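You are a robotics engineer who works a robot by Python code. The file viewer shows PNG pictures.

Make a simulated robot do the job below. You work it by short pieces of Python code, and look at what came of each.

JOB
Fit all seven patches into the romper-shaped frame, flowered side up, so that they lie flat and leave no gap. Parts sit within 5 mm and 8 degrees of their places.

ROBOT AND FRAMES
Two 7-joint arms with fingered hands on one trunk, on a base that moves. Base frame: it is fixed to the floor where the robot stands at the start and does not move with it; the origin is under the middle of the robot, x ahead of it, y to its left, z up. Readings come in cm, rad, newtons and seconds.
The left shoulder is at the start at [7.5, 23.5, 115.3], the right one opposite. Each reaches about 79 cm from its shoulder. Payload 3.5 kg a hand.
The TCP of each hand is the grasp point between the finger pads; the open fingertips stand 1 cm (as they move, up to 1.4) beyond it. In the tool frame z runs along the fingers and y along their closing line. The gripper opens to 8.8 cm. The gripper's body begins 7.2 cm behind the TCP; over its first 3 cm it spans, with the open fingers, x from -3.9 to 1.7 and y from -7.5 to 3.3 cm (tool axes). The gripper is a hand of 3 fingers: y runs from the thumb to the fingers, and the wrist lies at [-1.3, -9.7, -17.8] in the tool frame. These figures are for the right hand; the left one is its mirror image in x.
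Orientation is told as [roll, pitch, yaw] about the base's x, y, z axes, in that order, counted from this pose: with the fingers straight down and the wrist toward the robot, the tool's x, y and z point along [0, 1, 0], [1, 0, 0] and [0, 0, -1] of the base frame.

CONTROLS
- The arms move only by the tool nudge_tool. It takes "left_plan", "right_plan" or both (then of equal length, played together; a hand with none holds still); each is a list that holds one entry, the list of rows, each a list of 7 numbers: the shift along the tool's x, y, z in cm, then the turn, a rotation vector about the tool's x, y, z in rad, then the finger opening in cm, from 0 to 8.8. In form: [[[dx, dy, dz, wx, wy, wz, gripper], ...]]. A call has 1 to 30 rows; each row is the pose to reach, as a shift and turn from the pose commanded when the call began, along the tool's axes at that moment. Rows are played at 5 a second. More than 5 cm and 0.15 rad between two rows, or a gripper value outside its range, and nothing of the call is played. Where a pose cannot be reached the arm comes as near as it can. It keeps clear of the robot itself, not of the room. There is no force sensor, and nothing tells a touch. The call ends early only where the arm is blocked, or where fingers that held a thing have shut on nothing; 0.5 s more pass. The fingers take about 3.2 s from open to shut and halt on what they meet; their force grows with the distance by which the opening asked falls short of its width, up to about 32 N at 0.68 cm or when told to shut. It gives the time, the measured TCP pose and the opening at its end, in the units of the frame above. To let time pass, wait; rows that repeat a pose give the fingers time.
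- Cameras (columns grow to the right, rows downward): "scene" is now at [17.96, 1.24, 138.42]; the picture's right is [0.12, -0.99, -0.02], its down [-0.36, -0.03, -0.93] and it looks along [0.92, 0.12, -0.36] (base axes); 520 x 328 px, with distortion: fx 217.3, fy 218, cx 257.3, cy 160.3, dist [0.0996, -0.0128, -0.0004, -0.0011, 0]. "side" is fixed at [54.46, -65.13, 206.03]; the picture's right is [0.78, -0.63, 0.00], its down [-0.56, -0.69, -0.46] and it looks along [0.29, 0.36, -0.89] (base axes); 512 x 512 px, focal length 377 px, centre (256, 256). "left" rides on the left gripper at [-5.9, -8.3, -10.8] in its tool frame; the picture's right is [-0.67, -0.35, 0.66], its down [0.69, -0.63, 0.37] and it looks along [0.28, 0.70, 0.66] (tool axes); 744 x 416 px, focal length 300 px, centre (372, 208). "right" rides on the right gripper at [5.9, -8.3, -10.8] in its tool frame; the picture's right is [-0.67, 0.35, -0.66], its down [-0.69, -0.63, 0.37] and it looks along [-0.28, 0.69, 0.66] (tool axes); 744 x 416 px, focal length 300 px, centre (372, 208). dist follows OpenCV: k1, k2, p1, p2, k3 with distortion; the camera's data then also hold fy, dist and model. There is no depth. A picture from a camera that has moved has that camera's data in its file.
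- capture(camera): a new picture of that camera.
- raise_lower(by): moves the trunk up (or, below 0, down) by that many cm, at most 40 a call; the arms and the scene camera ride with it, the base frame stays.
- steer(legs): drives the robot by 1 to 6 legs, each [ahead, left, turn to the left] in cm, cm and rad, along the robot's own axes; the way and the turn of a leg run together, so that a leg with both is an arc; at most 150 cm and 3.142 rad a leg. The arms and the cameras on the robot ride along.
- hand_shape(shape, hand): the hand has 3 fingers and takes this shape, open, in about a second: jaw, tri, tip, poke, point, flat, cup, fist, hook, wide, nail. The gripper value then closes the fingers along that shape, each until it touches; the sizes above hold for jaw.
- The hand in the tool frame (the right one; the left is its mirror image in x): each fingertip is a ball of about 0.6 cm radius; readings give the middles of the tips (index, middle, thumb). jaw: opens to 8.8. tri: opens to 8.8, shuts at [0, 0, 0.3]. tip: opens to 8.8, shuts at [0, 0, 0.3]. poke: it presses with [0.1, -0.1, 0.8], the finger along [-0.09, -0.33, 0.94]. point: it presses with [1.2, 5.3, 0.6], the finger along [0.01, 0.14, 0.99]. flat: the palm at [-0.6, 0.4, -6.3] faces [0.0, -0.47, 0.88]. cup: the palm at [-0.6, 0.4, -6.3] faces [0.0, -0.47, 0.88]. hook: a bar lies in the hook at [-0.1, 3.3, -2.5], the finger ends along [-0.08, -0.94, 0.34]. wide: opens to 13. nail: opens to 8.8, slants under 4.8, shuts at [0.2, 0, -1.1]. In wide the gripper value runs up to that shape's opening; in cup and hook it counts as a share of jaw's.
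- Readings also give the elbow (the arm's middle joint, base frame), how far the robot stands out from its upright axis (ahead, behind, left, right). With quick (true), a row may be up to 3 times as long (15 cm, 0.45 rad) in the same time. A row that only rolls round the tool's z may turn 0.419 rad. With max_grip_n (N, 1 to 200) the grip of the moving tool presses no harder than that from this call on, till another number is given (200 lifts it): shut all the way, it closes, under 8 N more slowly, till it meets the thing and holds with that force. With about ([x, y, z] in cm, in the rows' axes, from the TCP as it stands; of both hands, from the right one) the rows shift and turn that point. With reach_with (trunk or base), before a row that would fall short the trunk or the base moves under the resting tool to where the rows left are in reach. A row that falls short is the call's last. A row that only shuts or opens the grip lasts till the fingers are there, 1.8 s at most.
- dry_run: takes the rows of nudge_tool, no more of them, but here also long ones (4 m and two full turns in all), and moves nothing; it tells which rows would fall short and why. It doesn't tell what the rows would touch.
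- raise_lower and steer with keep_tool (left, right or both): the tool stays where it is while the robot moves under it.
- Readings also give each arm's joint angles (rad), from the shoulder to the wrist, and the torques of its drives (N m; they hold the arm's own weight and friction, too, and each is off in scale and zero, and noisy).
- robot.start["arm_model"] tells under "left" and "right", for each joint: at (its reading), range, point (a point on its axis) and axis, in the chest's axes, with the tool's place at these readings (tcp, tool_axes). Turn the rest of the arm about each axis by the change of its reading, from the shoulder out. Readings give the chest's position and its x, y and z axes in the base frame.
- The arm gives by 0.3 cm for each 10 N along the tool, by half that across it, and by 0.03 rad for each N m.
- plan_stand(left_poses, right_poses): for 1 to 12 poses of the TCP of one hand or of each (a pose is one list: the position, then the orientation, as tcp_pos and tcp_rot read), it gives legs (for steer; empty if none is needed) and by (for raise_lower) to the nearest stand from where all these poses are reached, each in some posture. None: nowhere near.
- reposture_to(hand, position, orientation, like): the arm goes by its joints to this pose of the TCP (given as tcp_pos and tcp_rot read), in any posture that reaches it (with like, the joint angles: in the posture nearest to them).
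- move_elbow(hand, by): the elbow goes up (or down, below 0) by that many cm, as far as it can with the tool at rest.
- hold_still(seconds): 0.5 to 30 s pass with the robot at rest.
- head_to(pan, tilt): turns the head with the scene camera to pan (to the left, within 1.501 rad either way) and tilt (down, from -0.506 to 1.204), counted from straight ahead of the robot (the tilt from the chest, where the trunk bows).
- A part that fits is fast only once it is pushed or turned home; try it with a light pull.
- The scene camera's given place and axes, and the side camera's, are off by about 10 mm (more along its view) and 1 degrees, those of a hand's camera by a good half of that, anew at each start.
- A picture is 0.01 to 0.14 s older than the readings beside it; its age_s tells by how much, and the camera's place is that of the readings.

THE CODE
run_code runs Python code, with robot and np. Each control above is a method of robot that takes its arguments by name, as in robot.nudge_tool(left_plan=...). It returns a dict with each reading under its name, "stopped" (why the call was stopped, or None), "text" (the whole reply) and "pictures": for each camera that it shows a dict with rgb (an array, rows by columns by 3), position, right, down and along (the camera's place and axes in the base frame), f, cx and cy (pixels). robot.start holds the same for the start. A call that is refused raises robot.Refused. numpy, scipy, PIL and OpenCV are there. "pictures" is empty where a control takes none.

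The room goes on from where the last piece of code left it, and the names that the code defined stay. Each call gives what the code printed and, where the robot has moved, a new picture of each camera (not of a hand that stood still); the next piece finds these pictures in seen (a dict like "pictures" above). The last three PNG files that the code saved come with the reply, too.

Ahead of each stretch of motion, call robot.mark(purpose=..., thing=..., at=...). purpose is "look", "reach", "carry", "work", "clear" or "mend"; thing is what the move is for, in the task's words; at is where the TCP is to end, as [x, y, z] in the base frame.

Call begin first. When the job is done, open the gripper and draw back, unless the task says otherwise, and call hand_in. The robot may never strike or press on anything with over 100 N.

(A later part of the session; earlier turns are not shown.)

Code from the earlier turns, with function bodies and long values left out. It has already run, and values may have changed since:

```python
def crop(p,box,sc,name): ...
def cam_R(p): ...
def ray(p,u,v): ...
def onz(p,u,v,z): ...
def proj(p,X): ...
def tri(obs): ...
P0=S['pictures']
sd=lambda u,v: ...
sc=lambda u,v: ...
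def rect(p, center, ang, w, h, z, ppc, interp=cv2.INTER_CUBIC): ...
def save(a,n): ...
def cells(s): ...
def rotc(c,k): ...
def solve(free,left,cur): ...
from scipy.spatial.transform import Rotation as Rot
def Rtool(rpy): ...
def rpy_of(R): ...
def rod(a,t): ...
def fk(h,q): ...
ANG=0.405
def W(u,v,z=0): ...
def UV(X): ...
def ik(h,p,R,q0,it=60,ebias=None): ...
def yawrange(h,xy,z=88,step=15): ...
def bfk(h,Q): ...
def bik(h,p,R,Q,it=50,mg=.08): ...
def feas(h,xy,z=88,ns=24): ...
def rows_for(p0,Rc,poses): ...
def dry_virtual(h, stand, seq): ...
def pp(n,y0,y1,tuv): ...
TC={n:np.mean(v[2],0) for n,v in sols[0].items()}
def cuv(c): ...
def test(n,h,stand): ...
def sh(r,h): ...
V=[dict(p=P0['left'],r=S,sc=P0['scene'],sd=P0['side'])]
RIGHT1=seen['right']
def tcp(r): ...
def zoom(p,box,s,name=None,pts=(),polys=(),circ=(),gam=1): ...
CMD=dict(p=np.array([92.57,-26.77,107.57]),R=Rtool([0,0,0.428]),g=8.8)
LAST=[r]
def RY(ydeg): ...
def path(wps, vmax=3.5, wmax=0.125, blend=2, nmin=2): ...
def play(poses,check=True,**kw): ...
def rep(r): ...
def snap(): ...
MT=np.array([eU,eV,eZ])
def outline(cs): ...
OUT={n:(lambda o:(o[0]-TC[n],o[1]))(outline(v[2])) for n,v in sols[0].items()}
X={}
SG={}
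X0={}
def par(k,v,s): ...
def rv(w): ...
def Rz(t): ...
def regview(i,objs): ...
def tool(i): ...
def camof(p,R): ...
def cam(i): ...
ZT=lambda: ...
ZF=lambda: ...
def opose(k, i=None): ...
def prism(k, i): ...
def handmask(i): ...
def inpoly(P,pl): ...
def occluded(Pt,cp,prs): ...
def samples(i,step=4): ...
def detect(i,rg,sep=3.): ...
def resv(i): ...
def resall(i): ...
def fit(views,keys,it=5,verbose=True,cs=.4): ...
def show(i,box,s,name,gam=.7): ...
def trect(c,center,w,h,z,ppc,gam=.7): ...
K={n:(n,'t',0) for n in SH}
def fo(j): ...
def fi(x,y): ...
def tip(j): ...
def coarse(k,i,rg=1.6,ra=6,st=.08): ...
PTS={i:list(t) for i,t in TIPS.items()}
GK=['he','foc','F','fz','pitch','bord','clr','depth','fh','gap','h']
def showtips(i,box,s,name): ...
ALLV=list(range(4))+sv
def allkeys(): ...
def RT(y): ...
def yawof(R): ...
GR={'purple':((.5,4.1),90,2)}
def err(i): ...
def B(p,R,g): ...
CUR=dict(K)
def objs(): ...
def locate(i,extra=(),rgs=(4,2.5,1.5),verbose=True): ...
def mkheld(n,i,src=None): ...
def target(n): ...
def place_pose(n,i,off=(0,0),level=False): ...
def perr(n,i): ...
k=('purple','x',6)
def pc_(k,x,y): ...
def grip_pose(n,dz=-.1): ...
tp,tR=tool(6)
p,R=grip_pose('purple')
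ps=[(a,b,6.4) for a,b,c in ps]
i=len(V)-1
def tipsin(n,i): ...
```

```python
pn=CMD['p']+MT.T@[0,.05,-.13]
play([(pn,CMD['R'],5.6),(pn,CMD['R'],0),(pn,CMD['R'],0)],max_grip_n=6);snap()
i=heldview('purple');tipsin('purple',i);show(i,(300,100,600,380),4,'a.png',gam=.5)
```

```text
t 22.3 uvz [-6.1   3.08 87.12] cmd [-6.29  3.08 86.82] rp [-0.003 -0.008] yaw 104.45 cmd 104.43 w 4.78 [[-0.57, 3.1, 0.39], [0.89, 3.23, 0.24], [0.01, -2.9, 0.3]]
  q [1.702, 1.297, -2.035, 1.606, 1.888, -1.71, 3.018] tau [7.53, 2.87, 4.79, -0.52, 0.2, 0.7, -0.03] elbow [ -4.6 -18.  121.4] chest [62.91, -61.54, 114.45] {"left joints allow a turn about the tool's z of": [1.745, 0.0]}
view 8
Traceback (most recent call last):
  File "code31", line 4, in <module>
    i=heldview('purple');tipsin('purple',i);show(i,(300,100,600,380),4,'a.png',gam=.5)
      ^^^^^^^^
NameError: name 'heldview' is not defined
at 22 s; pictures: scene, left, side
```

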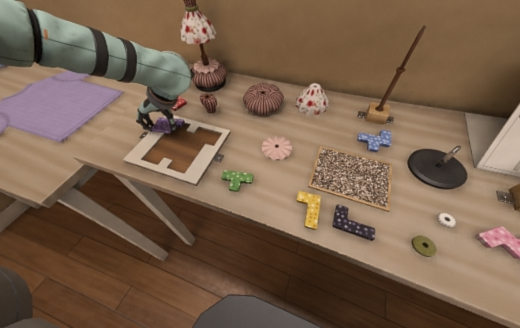

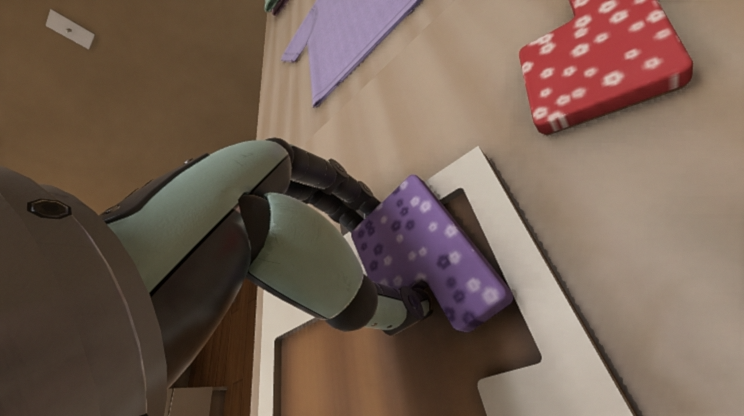

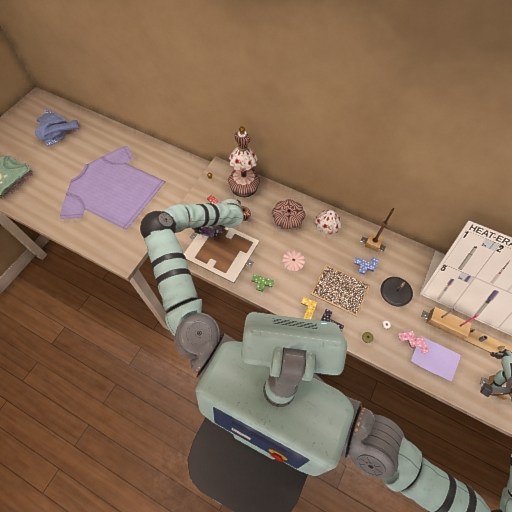

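```python
def heldview(n):
    i=len(V)-1;regview(i,[]);k=mkheld(n,i);V[i]['objs']=objs();locate(i,[k],rgs=(5,4,2.5,1.5));perr(n,i);return i
i=heldview('purple');tipsin('purple',i);show(i,(300,100,600,380),4,'a.png',gam=.5)
print([ (tip(j)(i)-[X['F'][0]-9.1-1.62,0,X['fz'][0]]).round(2) for j in range(3)])
V[i]['sck']=('sc',0);showtips(('s',i),(125,95,205,150),14,'b.png');
```

```text
('v', 8) [-0.066  0.031 -0.044 -0.    -0.001  0.001] +- [0.004 0.002 0.004 0.    0.001 0.   ]
('purple', 'h', 8) [-1.373 -0.664 -0.154 -0.005  0.018 -1.584] +- [0.007 0.013 0.028 0.005 0.007 0.002]
{8: (468, 0.14)}
tool [-6.23  3.03 87.02] 104.56 err [array([ 0.058, -0.049,  0.194]), array([-0.   ,  0.007,  0.002])]
purple off [-1.333 -0.707  0.71 ] rot deg [-0.96 -0.02 14.02] bottom over rim [0.17 0.16 0.12 0.11 0.07 0.09]
tips in piece frame [[-2.98, 0.46, -0.54], [-3.09, -1.01, -0.41], [3.03, -0.05, -0.49]]
[array([0.24, 2.8 , 0.59]), array([0.48, 1.36, 0.74]), array([6.19, 3.75, 0.64])]
at 22 s; pictures: a.png, b.png
```

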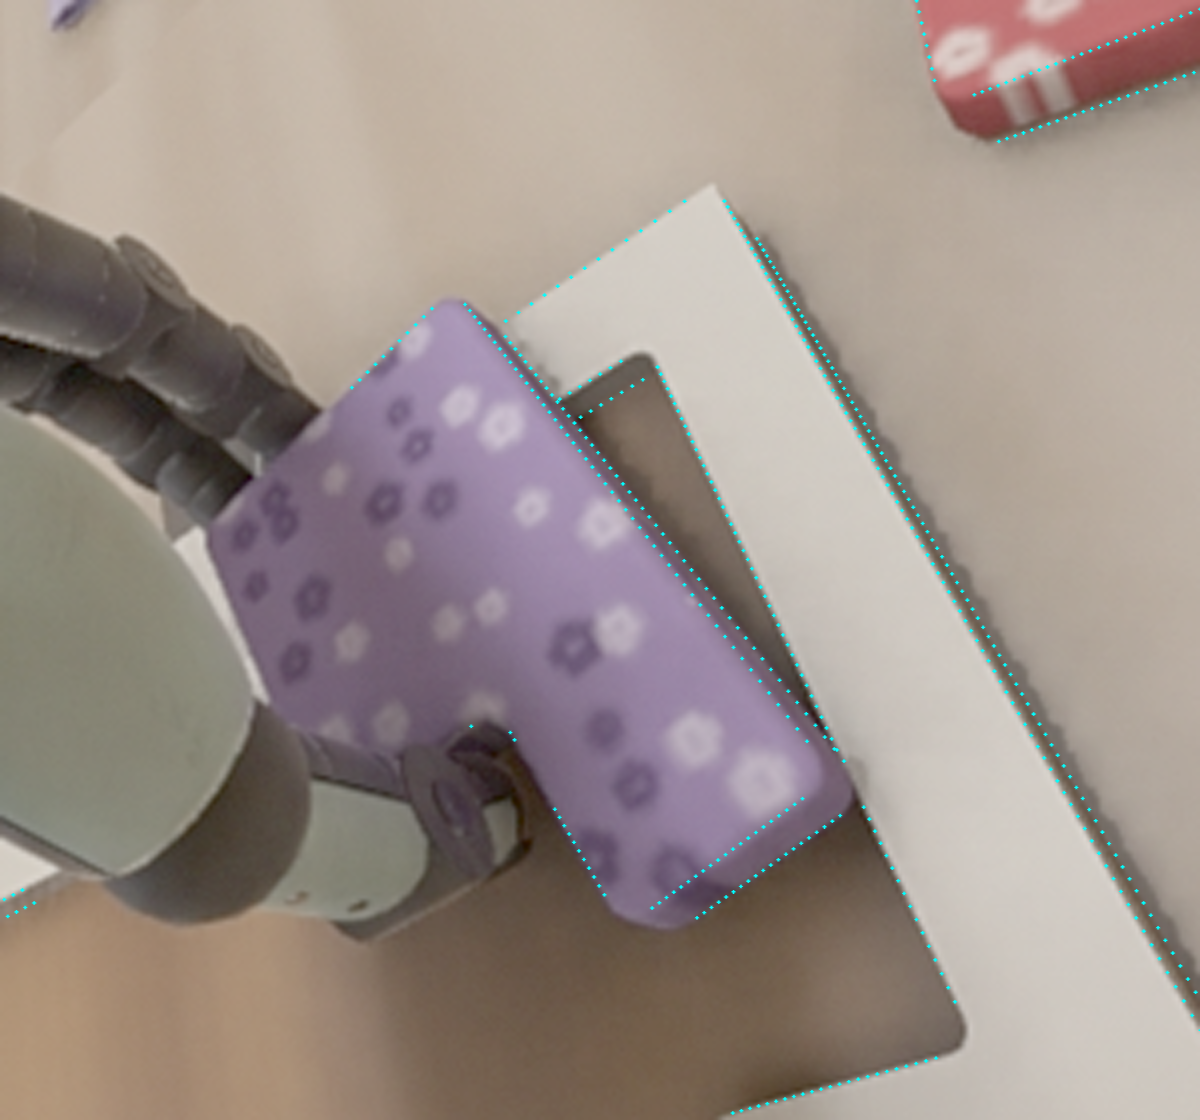

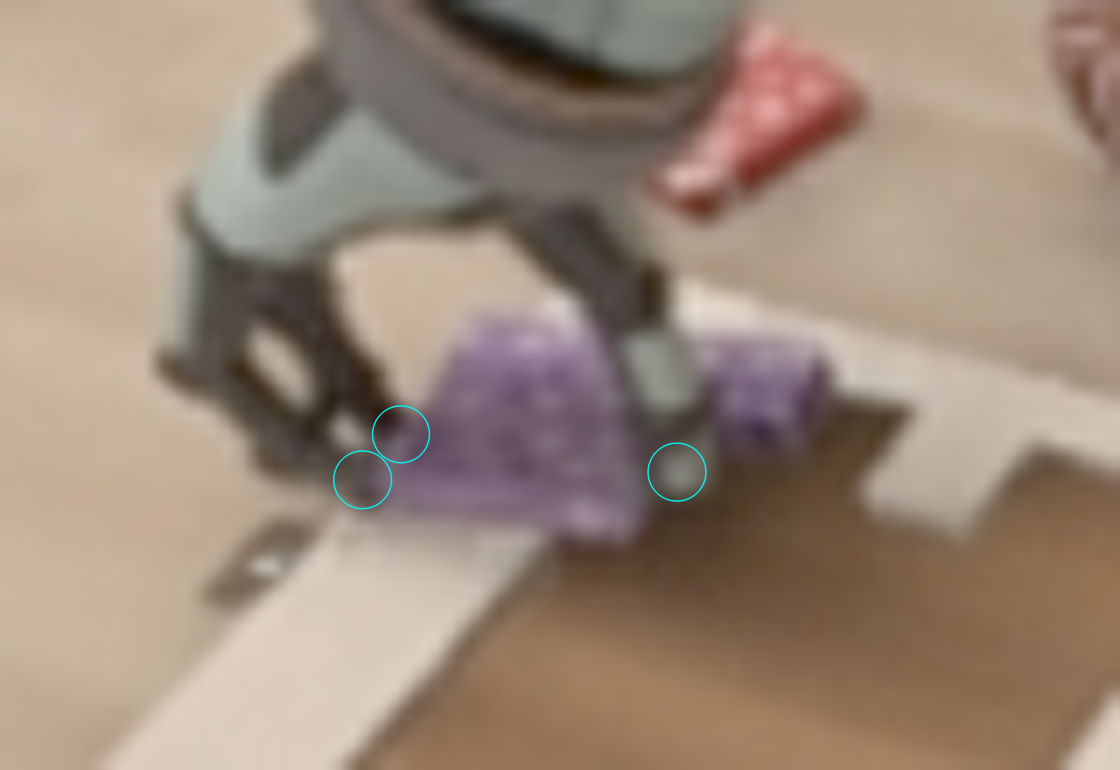

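```python
def set_pose(n,i,tilt=(0,0),off=(0,0),lift=0.,rim=(1,1,1),tipr=.64,pr=True,dyaw=0):
    # tool pose that puts the held patch over its place, tilted, as low as tips and floor allow
    p,R=opose(CUR[n],i);tp,tR=tool(i);pt,Rt=target(n);Rt=rv(np.radians([*tilt,0]))@Rz(np.radians(dyaw))@Rt
    D=Rt@R.T;pb=p-R[:,2]*.85;pn=np.r_[pt[:2]+off,86.5]+D@(tp-pb);Rn=D@tR
    ft=np.array(V[i]['r']['left_fingertips']);ft[:,2]=(ft[:,2]+.31)/2
    tz=(pn+ft@Rn.T)[:,2]-tipr-np.where(rim,X['fz'][0],ZF());bz=((prism(CUR[n],i)[1]-tp)@D.T+pn)[:,2]-ZF()-.03
    dz=-min(tz.min(),bz.min())+lift
    if pr:print('tip clearance',(tz+dz).round(2),'bottom over floor',(bz+dz+.03).round(2))
    return pn+[0,0,dz],Rn
p1,R1=set_pose('purple',8,rim=(1,1,0),lift=.2);print(p1,UV(CMD['p']))
robot.mark(purpose='carry',thing='purple patch',at=[float(x) for x in W(*p1)])
p0=UV(CMD['p'])
play(path([B(p0+[0,0,.45],MT@CMD['R'],0),B(p1,R1,0)],vmax=.5,wmax=.07,blend=.2));snap()
i=heldview('purple');tipsin('purple',i);show(i,(300,100,600,380),4,'a.png',gam=.5)
```

```text
tip clearance [0.2  0.25 0.8 ] bottom over floor [0.94 0.94 0.94 0.94 0.94 0.94]
[-5.25470086  3.85719177 87.22427199] [-6.29261621  3.0795815  86.824342  ]
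t 24.0 uvz [-5.11  3.82 87.25] cmd [-5.25  3.86 87.22] rp [-0.016 -0.007] yaw 90.41 cmd 90.54 w 4.69 [[-0.53, 3.02, 0.25], [0.89, 3.14, 0.29], [-0.06, -2.93, 0.24]]
  q [1.689, 1.347, -2.0, 1.717, 1.696, -1.632, 2.878] tau [8.68, 4.25, 5.34, -1.25, -0.18, -0.45, -0.07] elbow [ -5.7 -19.1 121.6] chest [62.95, -61.37, 114.48] {"left joints allow a turn about the tool's z of": [1.571, -0.175]}
view 9
('v', 9) [-0.093 -0.025 -0.01  -0.    -0.001 -0.   ] +- [0.005 0.003 0.005 0.    0.001 0.   ]
('purple', 'h', 9) [-1.413 -0.744 -0.189 -0.013  0.01  -1.579] +- [0.006 0.012 0.027 0.005 0.006 0.002]
{9: (441, 0.09)}
tool [-5.23  3.8  87.21] 90.44 err [array([ 0.022, -0.059, -0.017]), array([-0.003,  0.001, -0.002])]
purple off [ 0.105 -0.02   0.953] rot deg [ 0.31 -0.34  0.18] bottom over rim [0.33 0.36 0.37 0.39 0.4  0.35]
tips in piece frame [[-2.98, 0.39, -0.4], [-3.09, -1.03, -0.45], [2.97, -0.03, -0.47]]
at 24 s; pictures: scene, left, side, a.png
```

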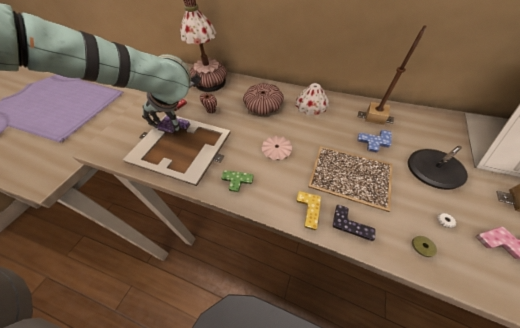

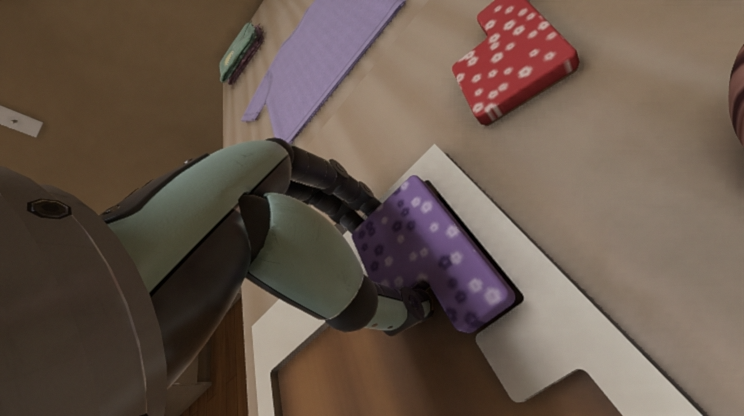

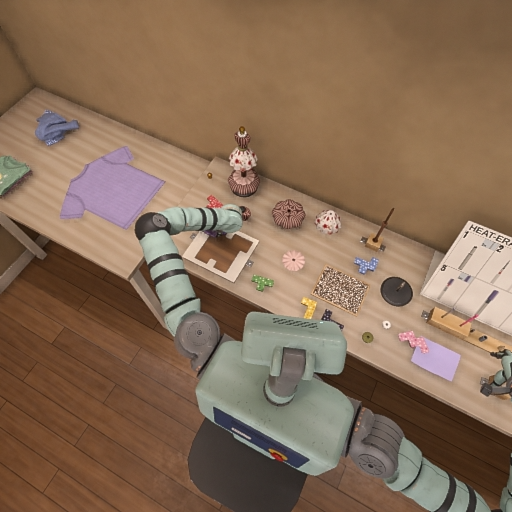

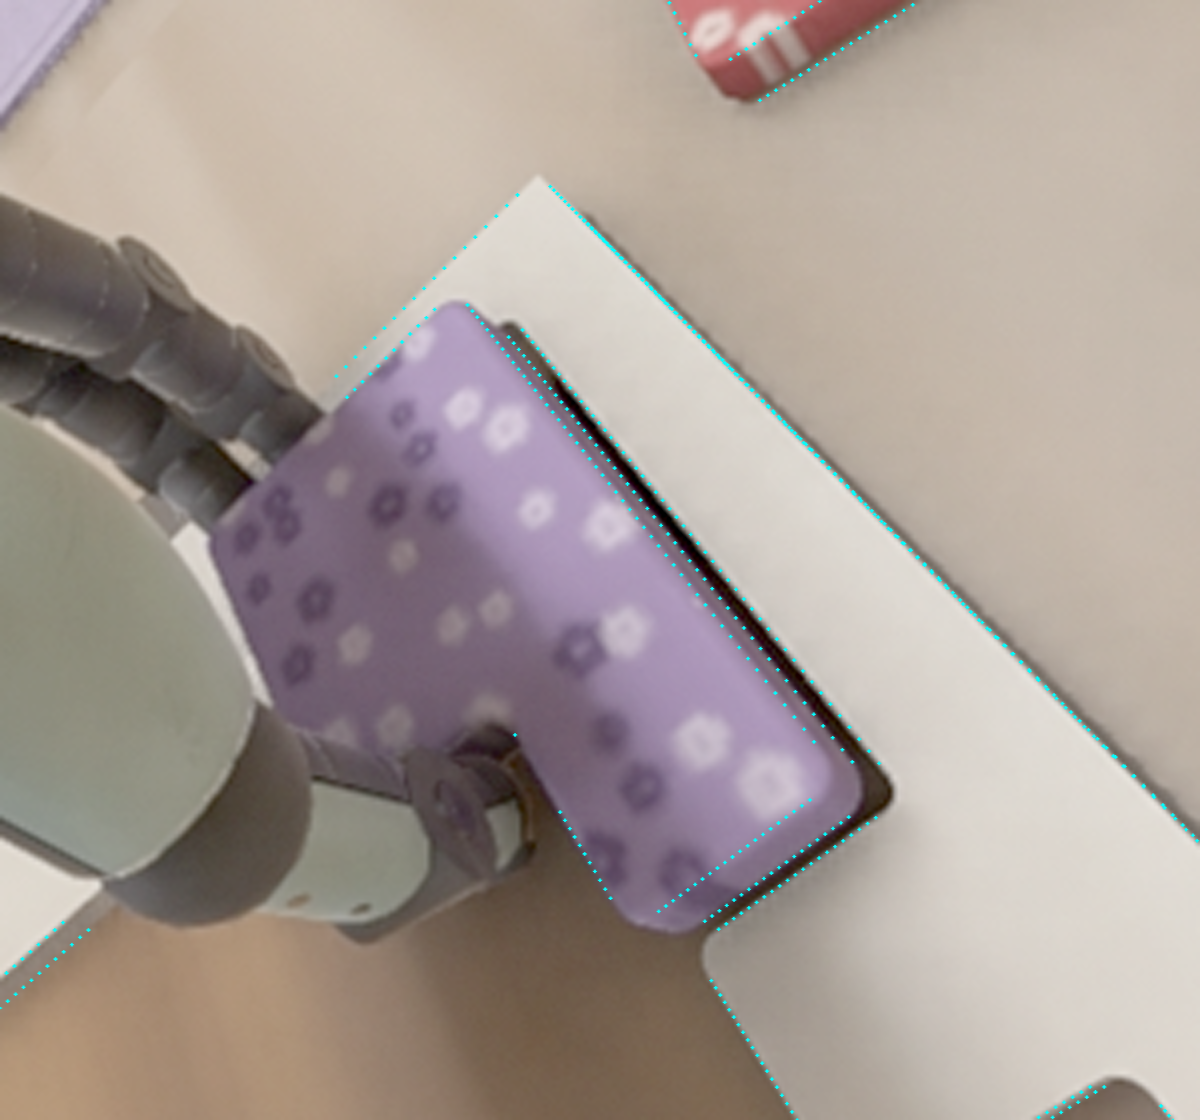

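```python
def comp(p,R,i,g=None,f=1.):
    e,w=err(i);return B(p-f*e,rv(-f*w)@R,CMD['g'] if g is None else g)
p1,R1=set_pose('purple',9,tilt=(0,4.5),rim=(1,1,0),off=(0.0,0.0))
play(path([comp(p1,R1,9)],vmax=.5,wmax=.04));snap()
i=heldview('purple');tipsin('purple',i);show(i,(300,100,600,380),4,'a.png',gam=.5)
```

```text
tip clearance [0.02 0.   0.07] bottom over floor [0.66 0.27 0.26 0.06 0.06 0.66]
t 25.0 uvz [-5.15  3.93 86.78] cmd [-5.31  3.88 86.74] rp [-0.011 -0.093] yaw 90.36 cmd 90.37 w 4.69 [[-0.53, 3.02, 0.25], [0.89, 3.14, 0.29], [-0.06, -2.93, 0.24]]
  q [1.689, 1.295, -2.032, 1.712, 1.676, -1.696, 2.965] tau [7.61, 3.12, 4.68, -1.36, -0.02, -0.27, -0.03] elbow [ -4.8 -17.9 121.1] chest [62.95, -61.42, 114.49] {"left joints allow a turn about the tool's z of": [1.571, 0.0]}
view 10
('v', 10) [-0.071 -0.032  0.043  0.002 -0.001 -0.   ] +- [0.003 0.003 0.005 0.    0.001 0.   ]
('purple', 'h', 10) [-1.407 -0.789 -0.248 -0.007  0.003 -1.577] +- [0.012 0.025 0.035 0.007 0.018 0.003]
{10: (395, 0.11)}
tool [-5.27  3.87 86.78] 90.42 err [array([ 0.045, -0.007,  0.041]), array([-0.001,  0.003,  0.001])]
purple off [0.136 0.048 0.512] rot deg [0.48 4.9  0.26] bottom over rim [ 0.18 -0.25 -0.23 -0.45 -0.43  0.22]
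tips in piece frame [[-3.03, 0.4, -0.47], [-3.14, -1.02, -0.52], [2.93, -0.03, -0.51]]
at 25 s; pictures: scene, left, side, a.png
```

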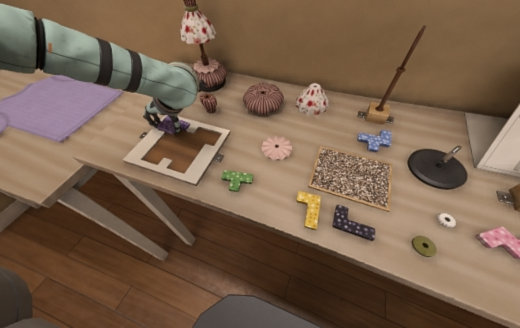

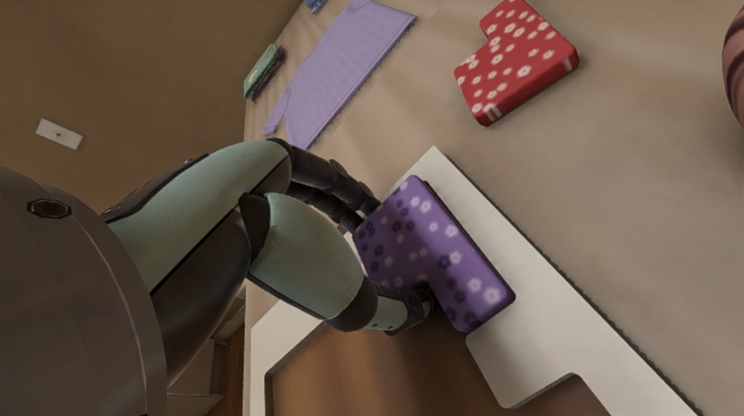

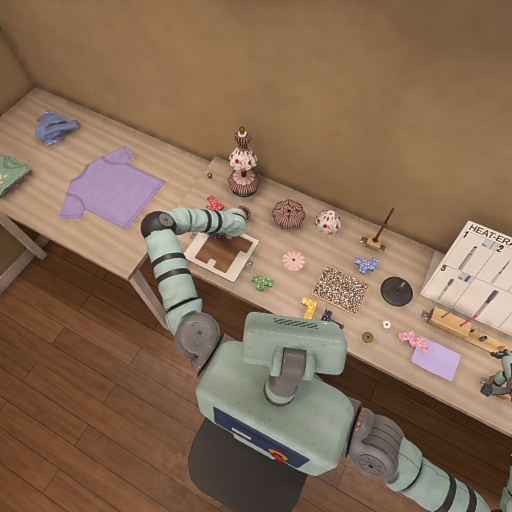

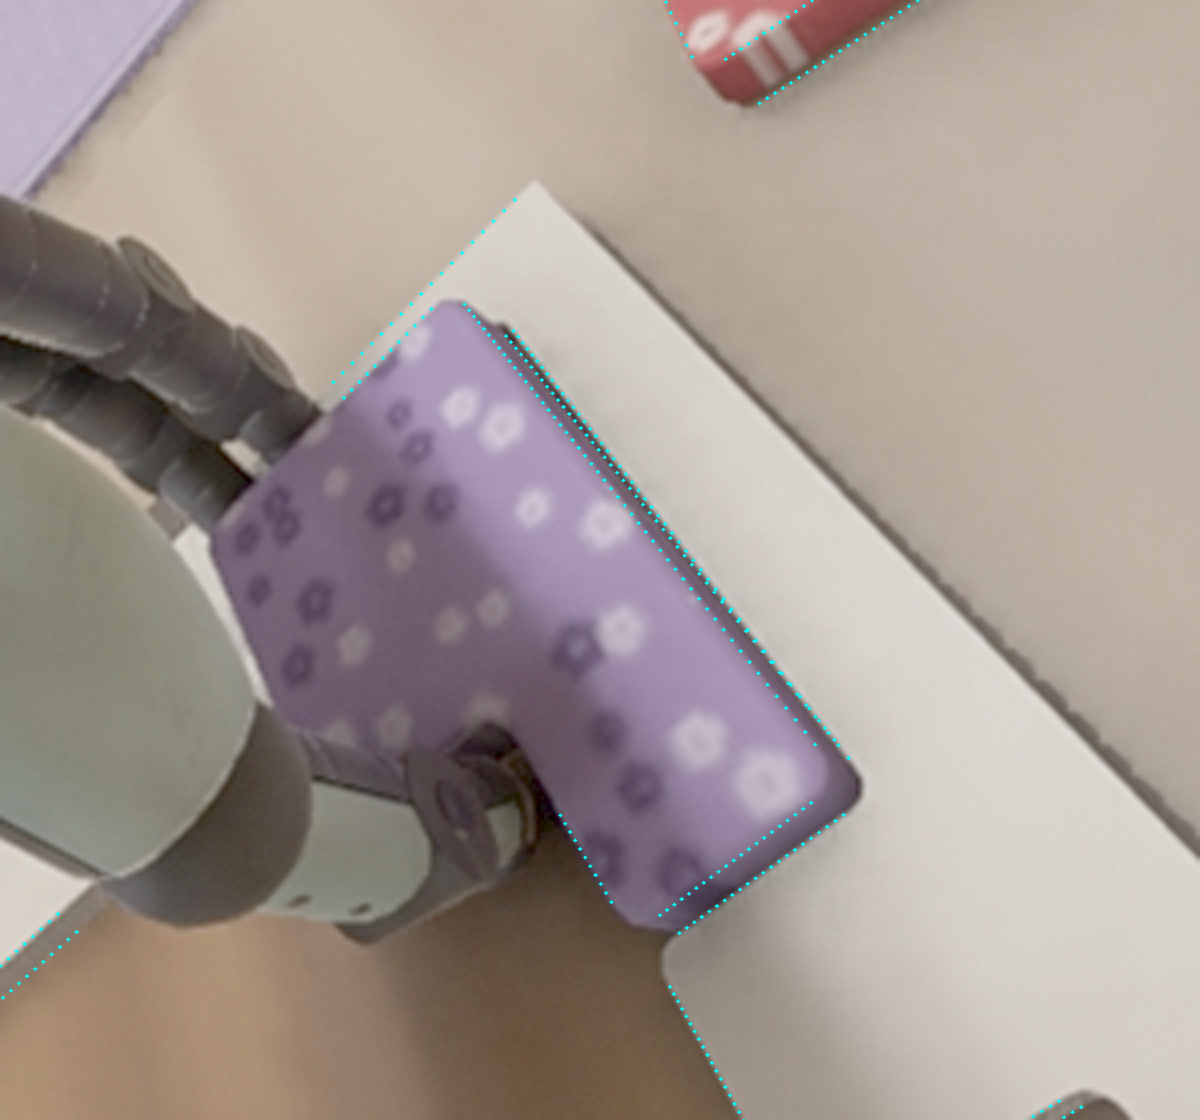

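```python
def release(n,g,up=3.,shift=(0,0)):
    p0=UV(CMD['p']);R1=RT(yawof(MT@CMD['R']));p1=p0+[*shift,up]
    robot.mark(purpose='clear',thing=n+' patch',at=[float(x) for x in W(*p1)])
    ps=[(CMD['p'],CMD['R'],g)];CMD['g']=g
    play(ps+path([B(p1,R1,g)],vmax=1.2));snap()
def placedview(n):
    i=len(V)-1;regview(i,[]);k=(n,'f',i);pt,Rt=target(n);par(k,[pt[0],pt[1],X['F'][2]],[.3,.3,.1]);CUR[n]=k;V[i]['objs']=objs()
    locate(i,[k],rgs=(4,3,2,1.5));perr(n,i);return i
release('purple',5.9)
i=placedview('purple');show(i,(300,100,640,400),4,'a.png',gam=.5)
```

```text
t 27.4 uvz [-5.15  3.75 89.85] cmd [-5.31  3.88 89.74] rp [0.001 0.   ] yaw 90.18 cmd 90.37 w 6.02 [[-0.53, 3.49, 0.28], [0.95, 3.62, 0.28], [-0.14, -3.76, 0.33]]
  q [1.742, 1.381, -1.988, 1.73, 1.761, -1.693, 2.843] tau [8.09, 2.76, 5.23, -1.54, -0.15, -0.42, -0.02] elbow [ -5.9 -19.7 122.6] chest [62.94, -61.38, 114.48] {"left joints allow a turn about the tool's z of": [1.396, -0.524]}
view 11
('v', 11) [-0.166  0.043 -0.048 -0.     0.     0.001] +- [0.008 0.004 0.006 0.    0.001 0.   ]
('purple', 'f', 11) [-4.68   5.23  -0.007] +- [0.009 0.009 0.003]
{11: (342, 0.09)}
tool [-5.29  3.8  89.78] 90.3 err [array([ 0.024, -0.079,  0.039]), array([-0.002,  0.   , -0.001])]
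purple off [-0.077 -0.003  0.   ] rot deg [ 0.    0.   -0.22] bottom over rim [-0.59 -0.59 -0.59 -0.59 -0.59 -0.59]
at 27 s; pictures: scene, left, side, a.png
```

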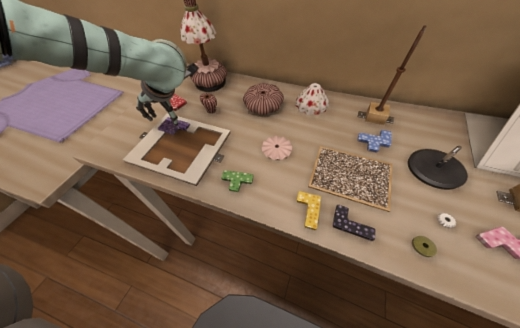

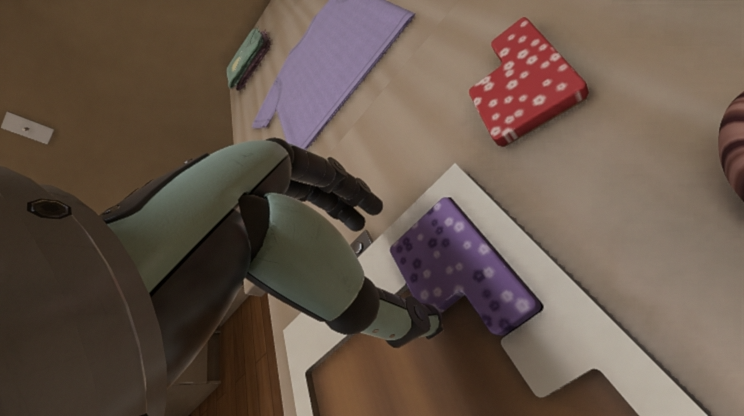

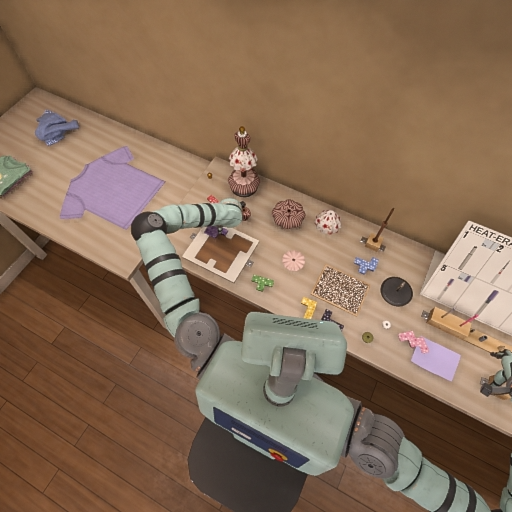

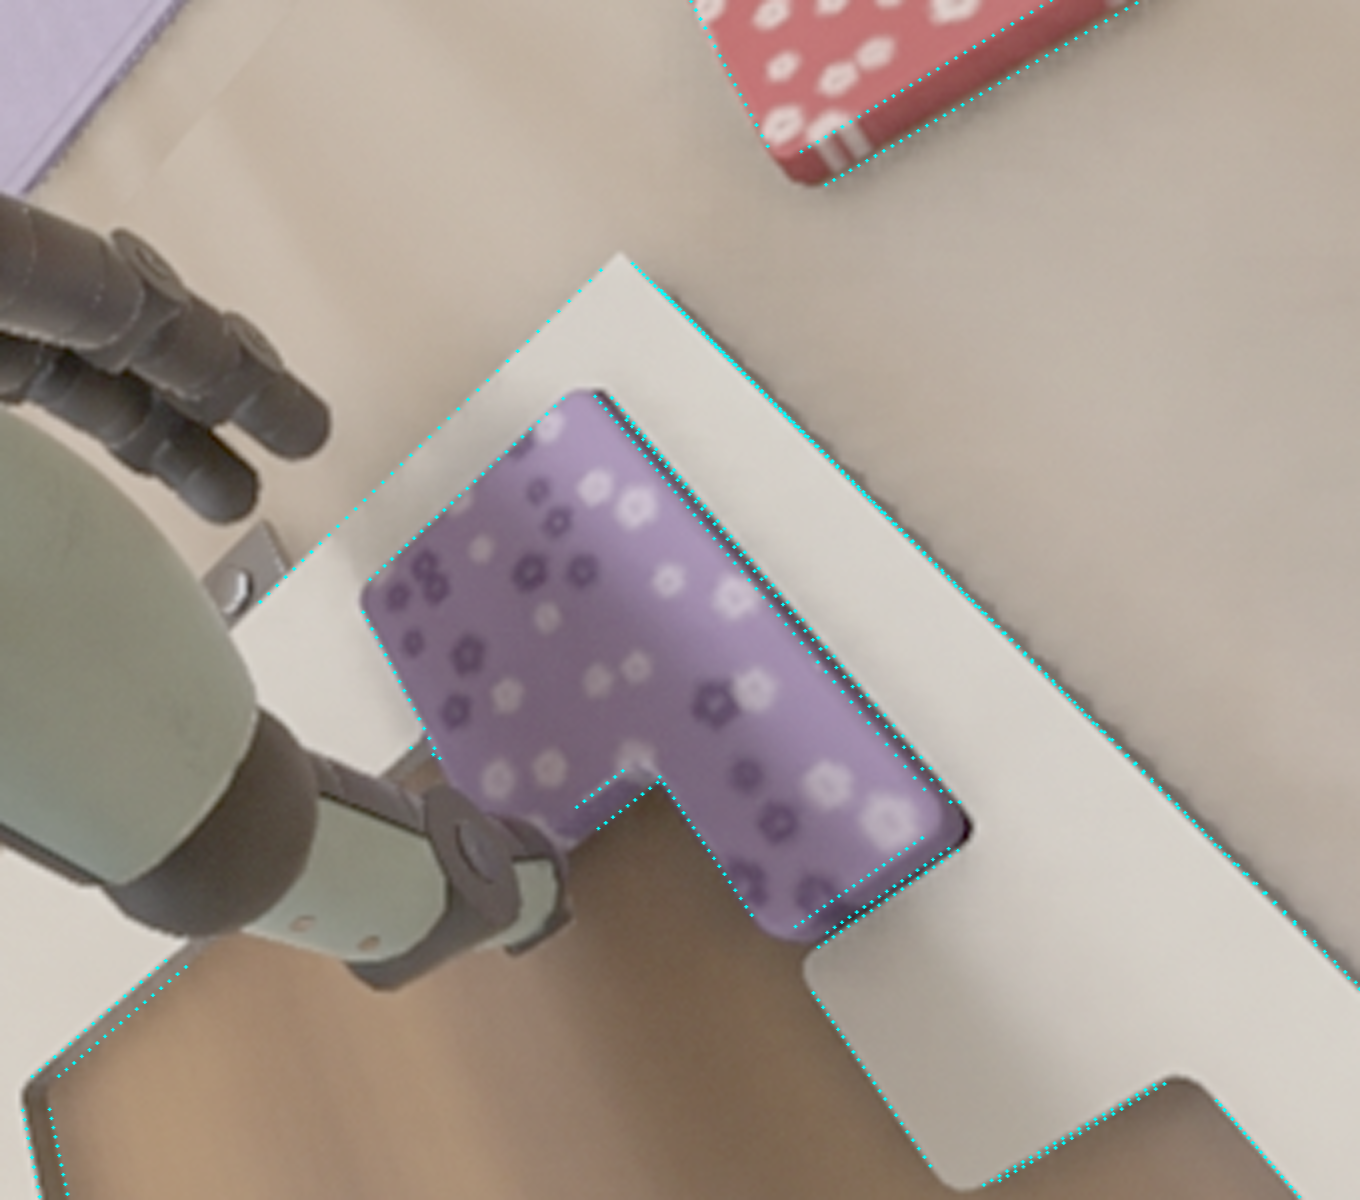

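```python
fit(ALLV,allkeys(),it=3,verbose=False);print({k:X[k].round(3) for k in GK},ZT())
GR.update(pink=((3,1.88),-90,1),green=((1,2.88),90,1),yellow=((3.1,4),0,1),blue=((4.95,3.5),0,2),navy=((5,4.95),90,3),red=((4.5,.08),-90,2))
pg,Rg=grip_pose('pink');print(pg,np.degrees(yawof(Rg)))
def rob(): x,y,h=LAST[0]['robot x, y, heading'];return np.array([x,y,0]),h
def dry(seq,leg=(0,0,0)):
    # seq in table frame, as if the base had made this leg
    b,h=rob();nb=b+Rz(h+leg[2]/2)@[leg[0],leg[1],0];D=Rz(-leg[2])
    return sh(robot.dry_run(left_plan=[rows_for(CMD['p'],CMD['R'],[(b+D@(W(*p)-nb),D@MT.T@R,4) for p,R in seq])]),'left')
for leg in [(0,-14,0),(0,-18,0),(0,-22,0),(0,0,-.3),(0,0,-.4),(0,0,-.5),(0,-8,-.25)]:
    print(leg,dry([(pg+[0,0,10],Rg),(pg,Rg),(pg+[-4,0,1],Rg),(pg+[-5,0,6],Rg)],leg))
```

```text
{'he': array([ 0.324, -0.221, -0.511,  0.016, -0.002, -0.011]), 'foc': array([ 0.014, -0.502, -0.487]), 'F': array([ 1.134, -0.234, -0.003]), 'fz': array([86.034]), 'pitch': array([2.601]), 'bord': array([1.621]), 'clr': array([0.045]), 'depth': array([0.589]), 'fh': array([0.999]), 'gap': array([0.079]), 'h': array([0.983])} 85.03470838823131
[70.14632966 -0.31583349 85.9174584 ] 39.01442360737043
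(0, -14, 0) row 1, 2, 3, 4 (row 1: the arm would meet the robot's body; short by 14.4 cm and 0.209 rad
(0, -18, 0) row 1, 2 (row 1: the arm would meet the robot's body; short by 10.9 cm and 0.175 rad; anot
(0, -22, 0) row 1, 2 (row 1: the arm would meet the robot's body; short by 5.0 cm and 0.087 rad; anoth
(0, 0, -0.3) row 1, 2, 3, 4 (row 1: the arm would meet the robot's body; short by 13.0 cm and 0.122 rad
(0, 0, -0.4) row 1, 2, 3, 4 (row 1: the arm would meet the robot's body; short by 9.2 cm and 0.07 rad; 
(0, 0, -0.5) row 1, 2, 3, 4 (row 1: the arm would meet the robot's body; short by 3.4 cm and 0.017 rad;
(0, -8, -0.25) row 1, 2, 3 (row 1: the arm would meet the robot's body; short by 6.8 cm and 0.07 rad; ano
at 27 s; pictures: scene, side
```

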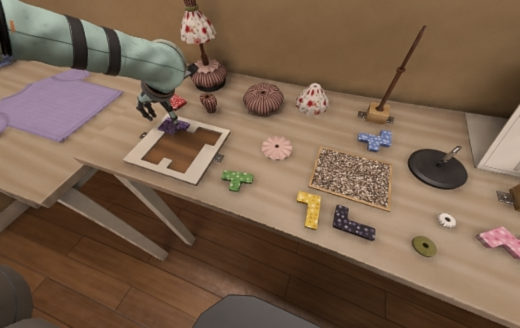

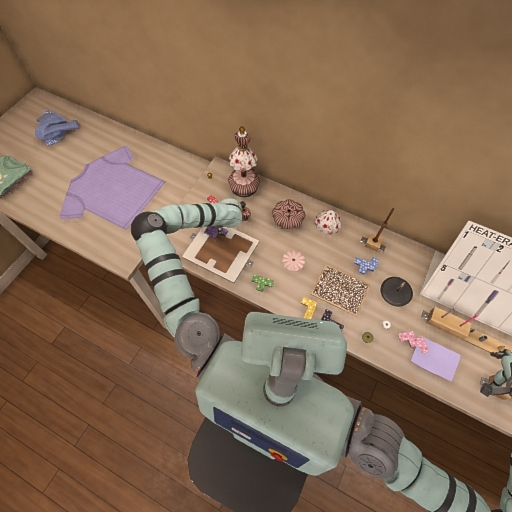

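```python
for leg in [(0,-26,0),(0,-30,0),(0,-34,0),(-3,-28,0),(0,-15,-.3)]:
    print(leg,dry([(pg+[0,0,7],Rg),(pg,Rg),(pg+[-4,0,1],Rg),(pg+[-5,0,6],Rg)],leg))
pt=target('pink')[0]+[2.1,2.8,0]
for s in (28,32):
    d=np.array([s,0,0])
    print(s,dry([(pg-d+[0,0,9],Rg),(pg-d,Rg),(pg-d+[-5,0,6],Rg),(np.array([20,0,92]),RT(-.45)),(pt+[0,0,4],RT(-np.pi/2)),(pt,RT(-np.pi/2))]))
```

```text
(0, -26, 0) row 1, 2, 3 (row 1: the arm would meet the robot's body; short by 2.4 cm and 0.035 rad; an
(0, -30, 0) row 2, 3 (row 2: the arm would meet the robot's body; short by 1.6 cm and 0.0 rad; another
(0, -34, 0) row 2, 3 (row 2: the arm would meet the robot's body; short by 2.4 cm and 0.0 rad; another
(-3, -28, 0) ok
(0, -15, -0.3) ok
28 row 5, 6 (row 5: joint 3, 7 at its end (1 is at the shoulder); short by 13.4 cm and 3.648 
32 row 2, 5, 6 (row 2: the arm would meet the robot's body; short by 0.4 cm and 0.0 rad; anot
at 27 s; pictures: scene, side
```

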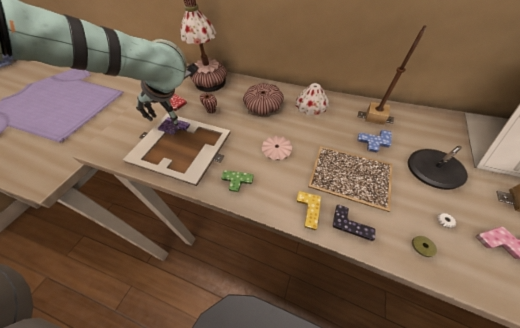

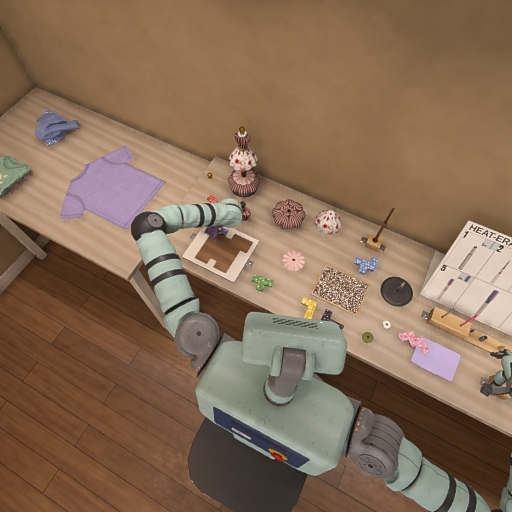

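```python
def virt(seq,leg):
    b,h=rob();nb=b+Rz(h+leg[2]/2)@[leg[0],leg[1],0];D=Rz(-leg[2])
    return [(UV(b+D@(W(*p)-nb)),MT@D@MT.T@R) for p,R in seq]
R9=RT(-np.pi/2)
for leg in [(-3,-28,0),(0,-16,-.3)]:
    a=virt([(pg+[0,0,7],Rg),(pg,Rg),(pg+[-5,0,6],Rg)],leg);print(leg,a[0][0],np.degrees(yawof(a[0][1])))
    for mid in [(35,0,-60),(30,0,-90),(20,0,-60),(20,0,-25),(10,0,0),(3,0,20)]:
        print('  ',mid,dry(a+[(np.array([*mid[:2],92]),RT(np.radians(mid[2]))),(pt+[0,0,4],R9),(pt,R9)]))
```

```text
(-3, -28, 0) [42.08711071  2.06749023 92.9174584 ] 39.014423607370425
   (35, 0, -60) row 5, 6 (row 5: joint 3, 7 at its end (1 is at the shoulder); short by 21.3 cm and 3.595 
   (30, 0, -90) row 4 (row 4: the arm would meet the robot's body; short by 6.4 cm and 3.543 rad; another 
   (20, 0, -60) row 5, 6 (row 5: joint 3, 7 at its end (1 is at the shoulder); short by 12.1 cm and 3.665 
   (20, 0, -25) row 5, 6 (row 5: joint 3, 7 at its end (1 is at the shoulder); short by 13.6 cm and 3.683 
   (10, 0, 0) row 5, 6 (row 5: joint 3, 7 at its end (1 is at the shoulder); short by 6.6 cm and 3.403 r
   (3, 0, 20) row 5, 6 (row 5: joint 3, 7 at its end (1 is at the shoulder); short by 2.3 cm and 3.194 r
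(0, -16, -0.3) [40.0475589  3.2796116 92.9174584] 56.20315746129513
   (35, 0, -60) row 5, 6 (row 5: joint 3, 7 at its end (1 is at the shoulder); short by 21.3 cm and 3.595 
   (30, 0, -90) row 4 (row 4: the arm would meet the robot's body; short by 5.2 cm and 3.473 rad; another 
   (20, 0, -60) row 5, 6 (row 5: joint 3, 7 at its end (1 is at the shoulder); short by 12.0 cm and 3.648 
   (20, 0, -25) row 5, 6 (row 5: joint 3, 7 at its end (1 is at the shoulder); short by 13.4 cm and 3.63 r
   (10, 0, 0) row 5, 6 (row 5: joint 3, 7 at its end (1 is at the shoulder); short by 6.6 cm and 3.403 r
   (3, 0, 20) row 5, 6 (row 5: joint 3, 7 at its end (1 is at the shoulder); short by 2.3 cm and 3.194 r
at 27 s; pictures: scene, side
```

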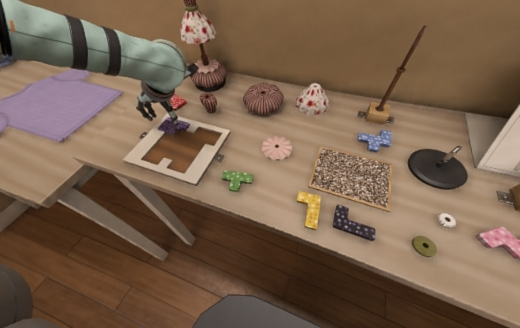

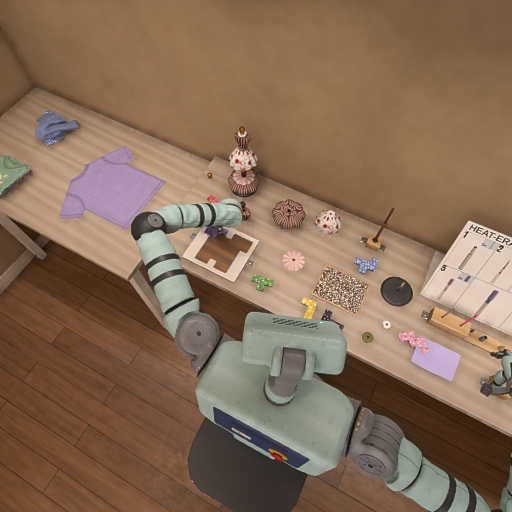

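```python
def rows_for(p0,Rc,poses):
    out=[];w0=np.zeros(3)
    for p,R,g in poses:
        w=Rot.from_matrix(Rc.T@R).as_rotvec();t=np.linalg.norm(w)
        if t>1e-6:
            w2=w*(t-2*np.pi)/t
            if np.linalg.norm(w2-w0)<np.linalg.norm(w-w0):w=w2
        w0=w;out.append([*map(float,Rc.T@(np.asarray(p)-p0)),*map(float,w),float(g)])
    return out
for leg in [(-3,-28,0),(0,-16,-.3)]:
    a=virt([(pg+[0,0,7],Rg),(pg,Rg),(pg+[-5,0,6],Rg)],leg)
    for mid in [(30,0,-60),(20,0,-25),(10,0,0)]:
        print('  ',leg,mid,dry(a+[(np.array([*mid[:2],92]),RT(np.radians(mid[2]))),(pt+[0,0,4],R9),(pt,R9)]))
for nm,a,b in [('near-left',(90+158/5,110+552/5),(380+31,310+50.8)),('near-right',(90+697/5,110+986/5),(380+71.8,310+71.5)),('far-right',(90+969/5,110+685/5),(380+81,310+45.2)),('far-left',(90+558/5,110+307/5),(380+41.5,310+25.8)),('pink end',(90+568/5,110+522/5),(380+49.2,310+41.8)),('pink left',(90+172/5,110+135/5),(380+18.2,310+23.8))]:
    print(nm,(lambda t:(UV(t[0]).round(1),t[1]))(tri([(RIGHT1,*a),(P0['side'],*b)])))
```

```text
(-3, -28, 0) (30, 0, -60) ok
   (-3, -28, 0) (20, 0, -25) ok
   (-3, -28, 0) (10, 0, 0) ok
   (0, -16, -0.3) (30, 0, -60) ok
   (0, -16, -0.3) (20, 0, -25) ok
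   (0, -16, -0.3) (10, 0, 0) ok
near-left (array([73.7, -5.6, 82.6]), [array([ 2.4, -2.4]), array([-0.2,  1. ])])
near-right (array([88. , -4.9, 80. ]), [array([ 1.5, -3.7]), array([0.1, 1.5])])
far-right (array([88.7,  5.7, 79.4]), [array([-0.8,  0.3]), array([ 0.3, -0.2])])
far-left (array([74.2,  4.3, 82.6]), [array([ 0.7, -0.3]), array([-0.2,  0.2])])
pink end (array([78.2,  0.6, 81.8]), [array([ 0.6, -0.5]), array([-0.1,  0.3])])
pink left (array([67. ,  0.8, 83.4]), [array([ 1.9, -1.1]), array([-0.3,  0.6])])
at 27 s; pictures: scene, side
```

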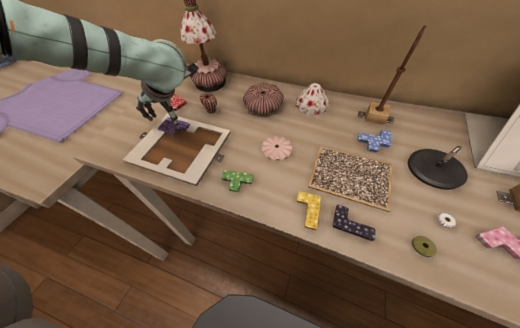

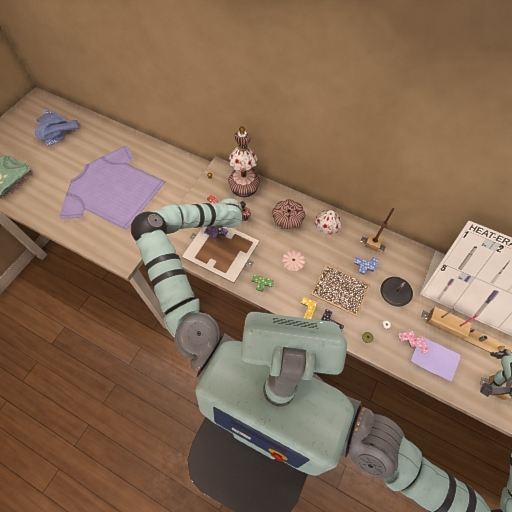

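```python
def drive(leg):
    b,h=rob();r=robot.steer(legs=[[float(x) for x in leg]]);LAST[0]=r;b2,h2=rob();D=Rz(h2-h)
    CMD.update(p=b2+D@(CMD['p']-b),R=D@CMD['R']);print('stand',UV(b2).round(1),round(h2-ANG,3),r['stopped']);rep(r)
leg=(-3.5,-28,0);(ph,Rh),=virt([(pg+[0,0,7],Rg)],leg)
robot.mark(purpose='reach',thing='pink patch',at=[float(x) for x in W(*pg)])
play(path([B(np.array([8,3,93]),RT(np.radians(76)),5.2),B(ph,Rh,3.9)],vmax=4.2,blend=4))
drive(leg);snap();i=len(V)-1;regview(i,objs());coarse(K['pink'],i);locate(i,[K['pink']]);show(i,(300,100,700,416),3,'a.png')
```

```text
t 31.1 uvz [42.16  2.45 93.03] cmd [42.08  2.57 92.92] rp [-0.001 -0.003] yaw 39.25 cmd 39.01 w 3.9 [[-0.54, 2.45, 0.28], [0.87, 2.56, 0.3], [0.02, -2.66, 0.18]]
  q [2.274, 0.283, -2.049, 1.717, 2.011, -1.454, 2.873] tau [8.34, 6.69, 3.84, -2.95, -0.09, -0.38, -0.02] elbow [ 26.3 -10.9 130. ] chest [63.06, -61.43, 114.42] {"left joints allow a turn about the tool's z of": [1.571, -0.175]}
stand [ 70.8 -47.2   0. ] 0.022 None
t 33.7 uvz [71.05 -0.36 92.86] cmd [70.8  -0.01 92.92] rp [-0.001 -0.003] yaw 39.3 cmd 39.01 w 3.9 [[-0.54, 2.45, 0.28], [0.87, 2.56, 0.3], [0.02, -2.66, 0.18]]
  q [2.274, 0.281, -2.049, 1.717, 2.011, -1.454, 2.875] tau [8.59, 7.5, 3.65, -2.54, -0.17, -0.34, -0.03] elbow [ 55.1 -14.2 129.8] chest [72.02, -89.28, 114.42] {}
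view 12
coarse ('pink', 't', 0) 15.0 [-0.48 -0.16  0.  ] 2
('v', 12) [ 0.117  0.148  0.052  0.001  0.    -0.001] +- [0.038 0.027 0.026 0.001 0.001 0.001]
('pink', 't', 0) [73.315 -0.046  2.272] +- [0.035 0.028 0.003]
{12: (187, 0.32)}
tool [71.12 -0.28 92.93] 39.27 err [array([ 0.314, -0.266,  0.009]), array([0.003, 0.002, 0.004])]
at 34 s; pictures: scene, right, left, side, a.png
```

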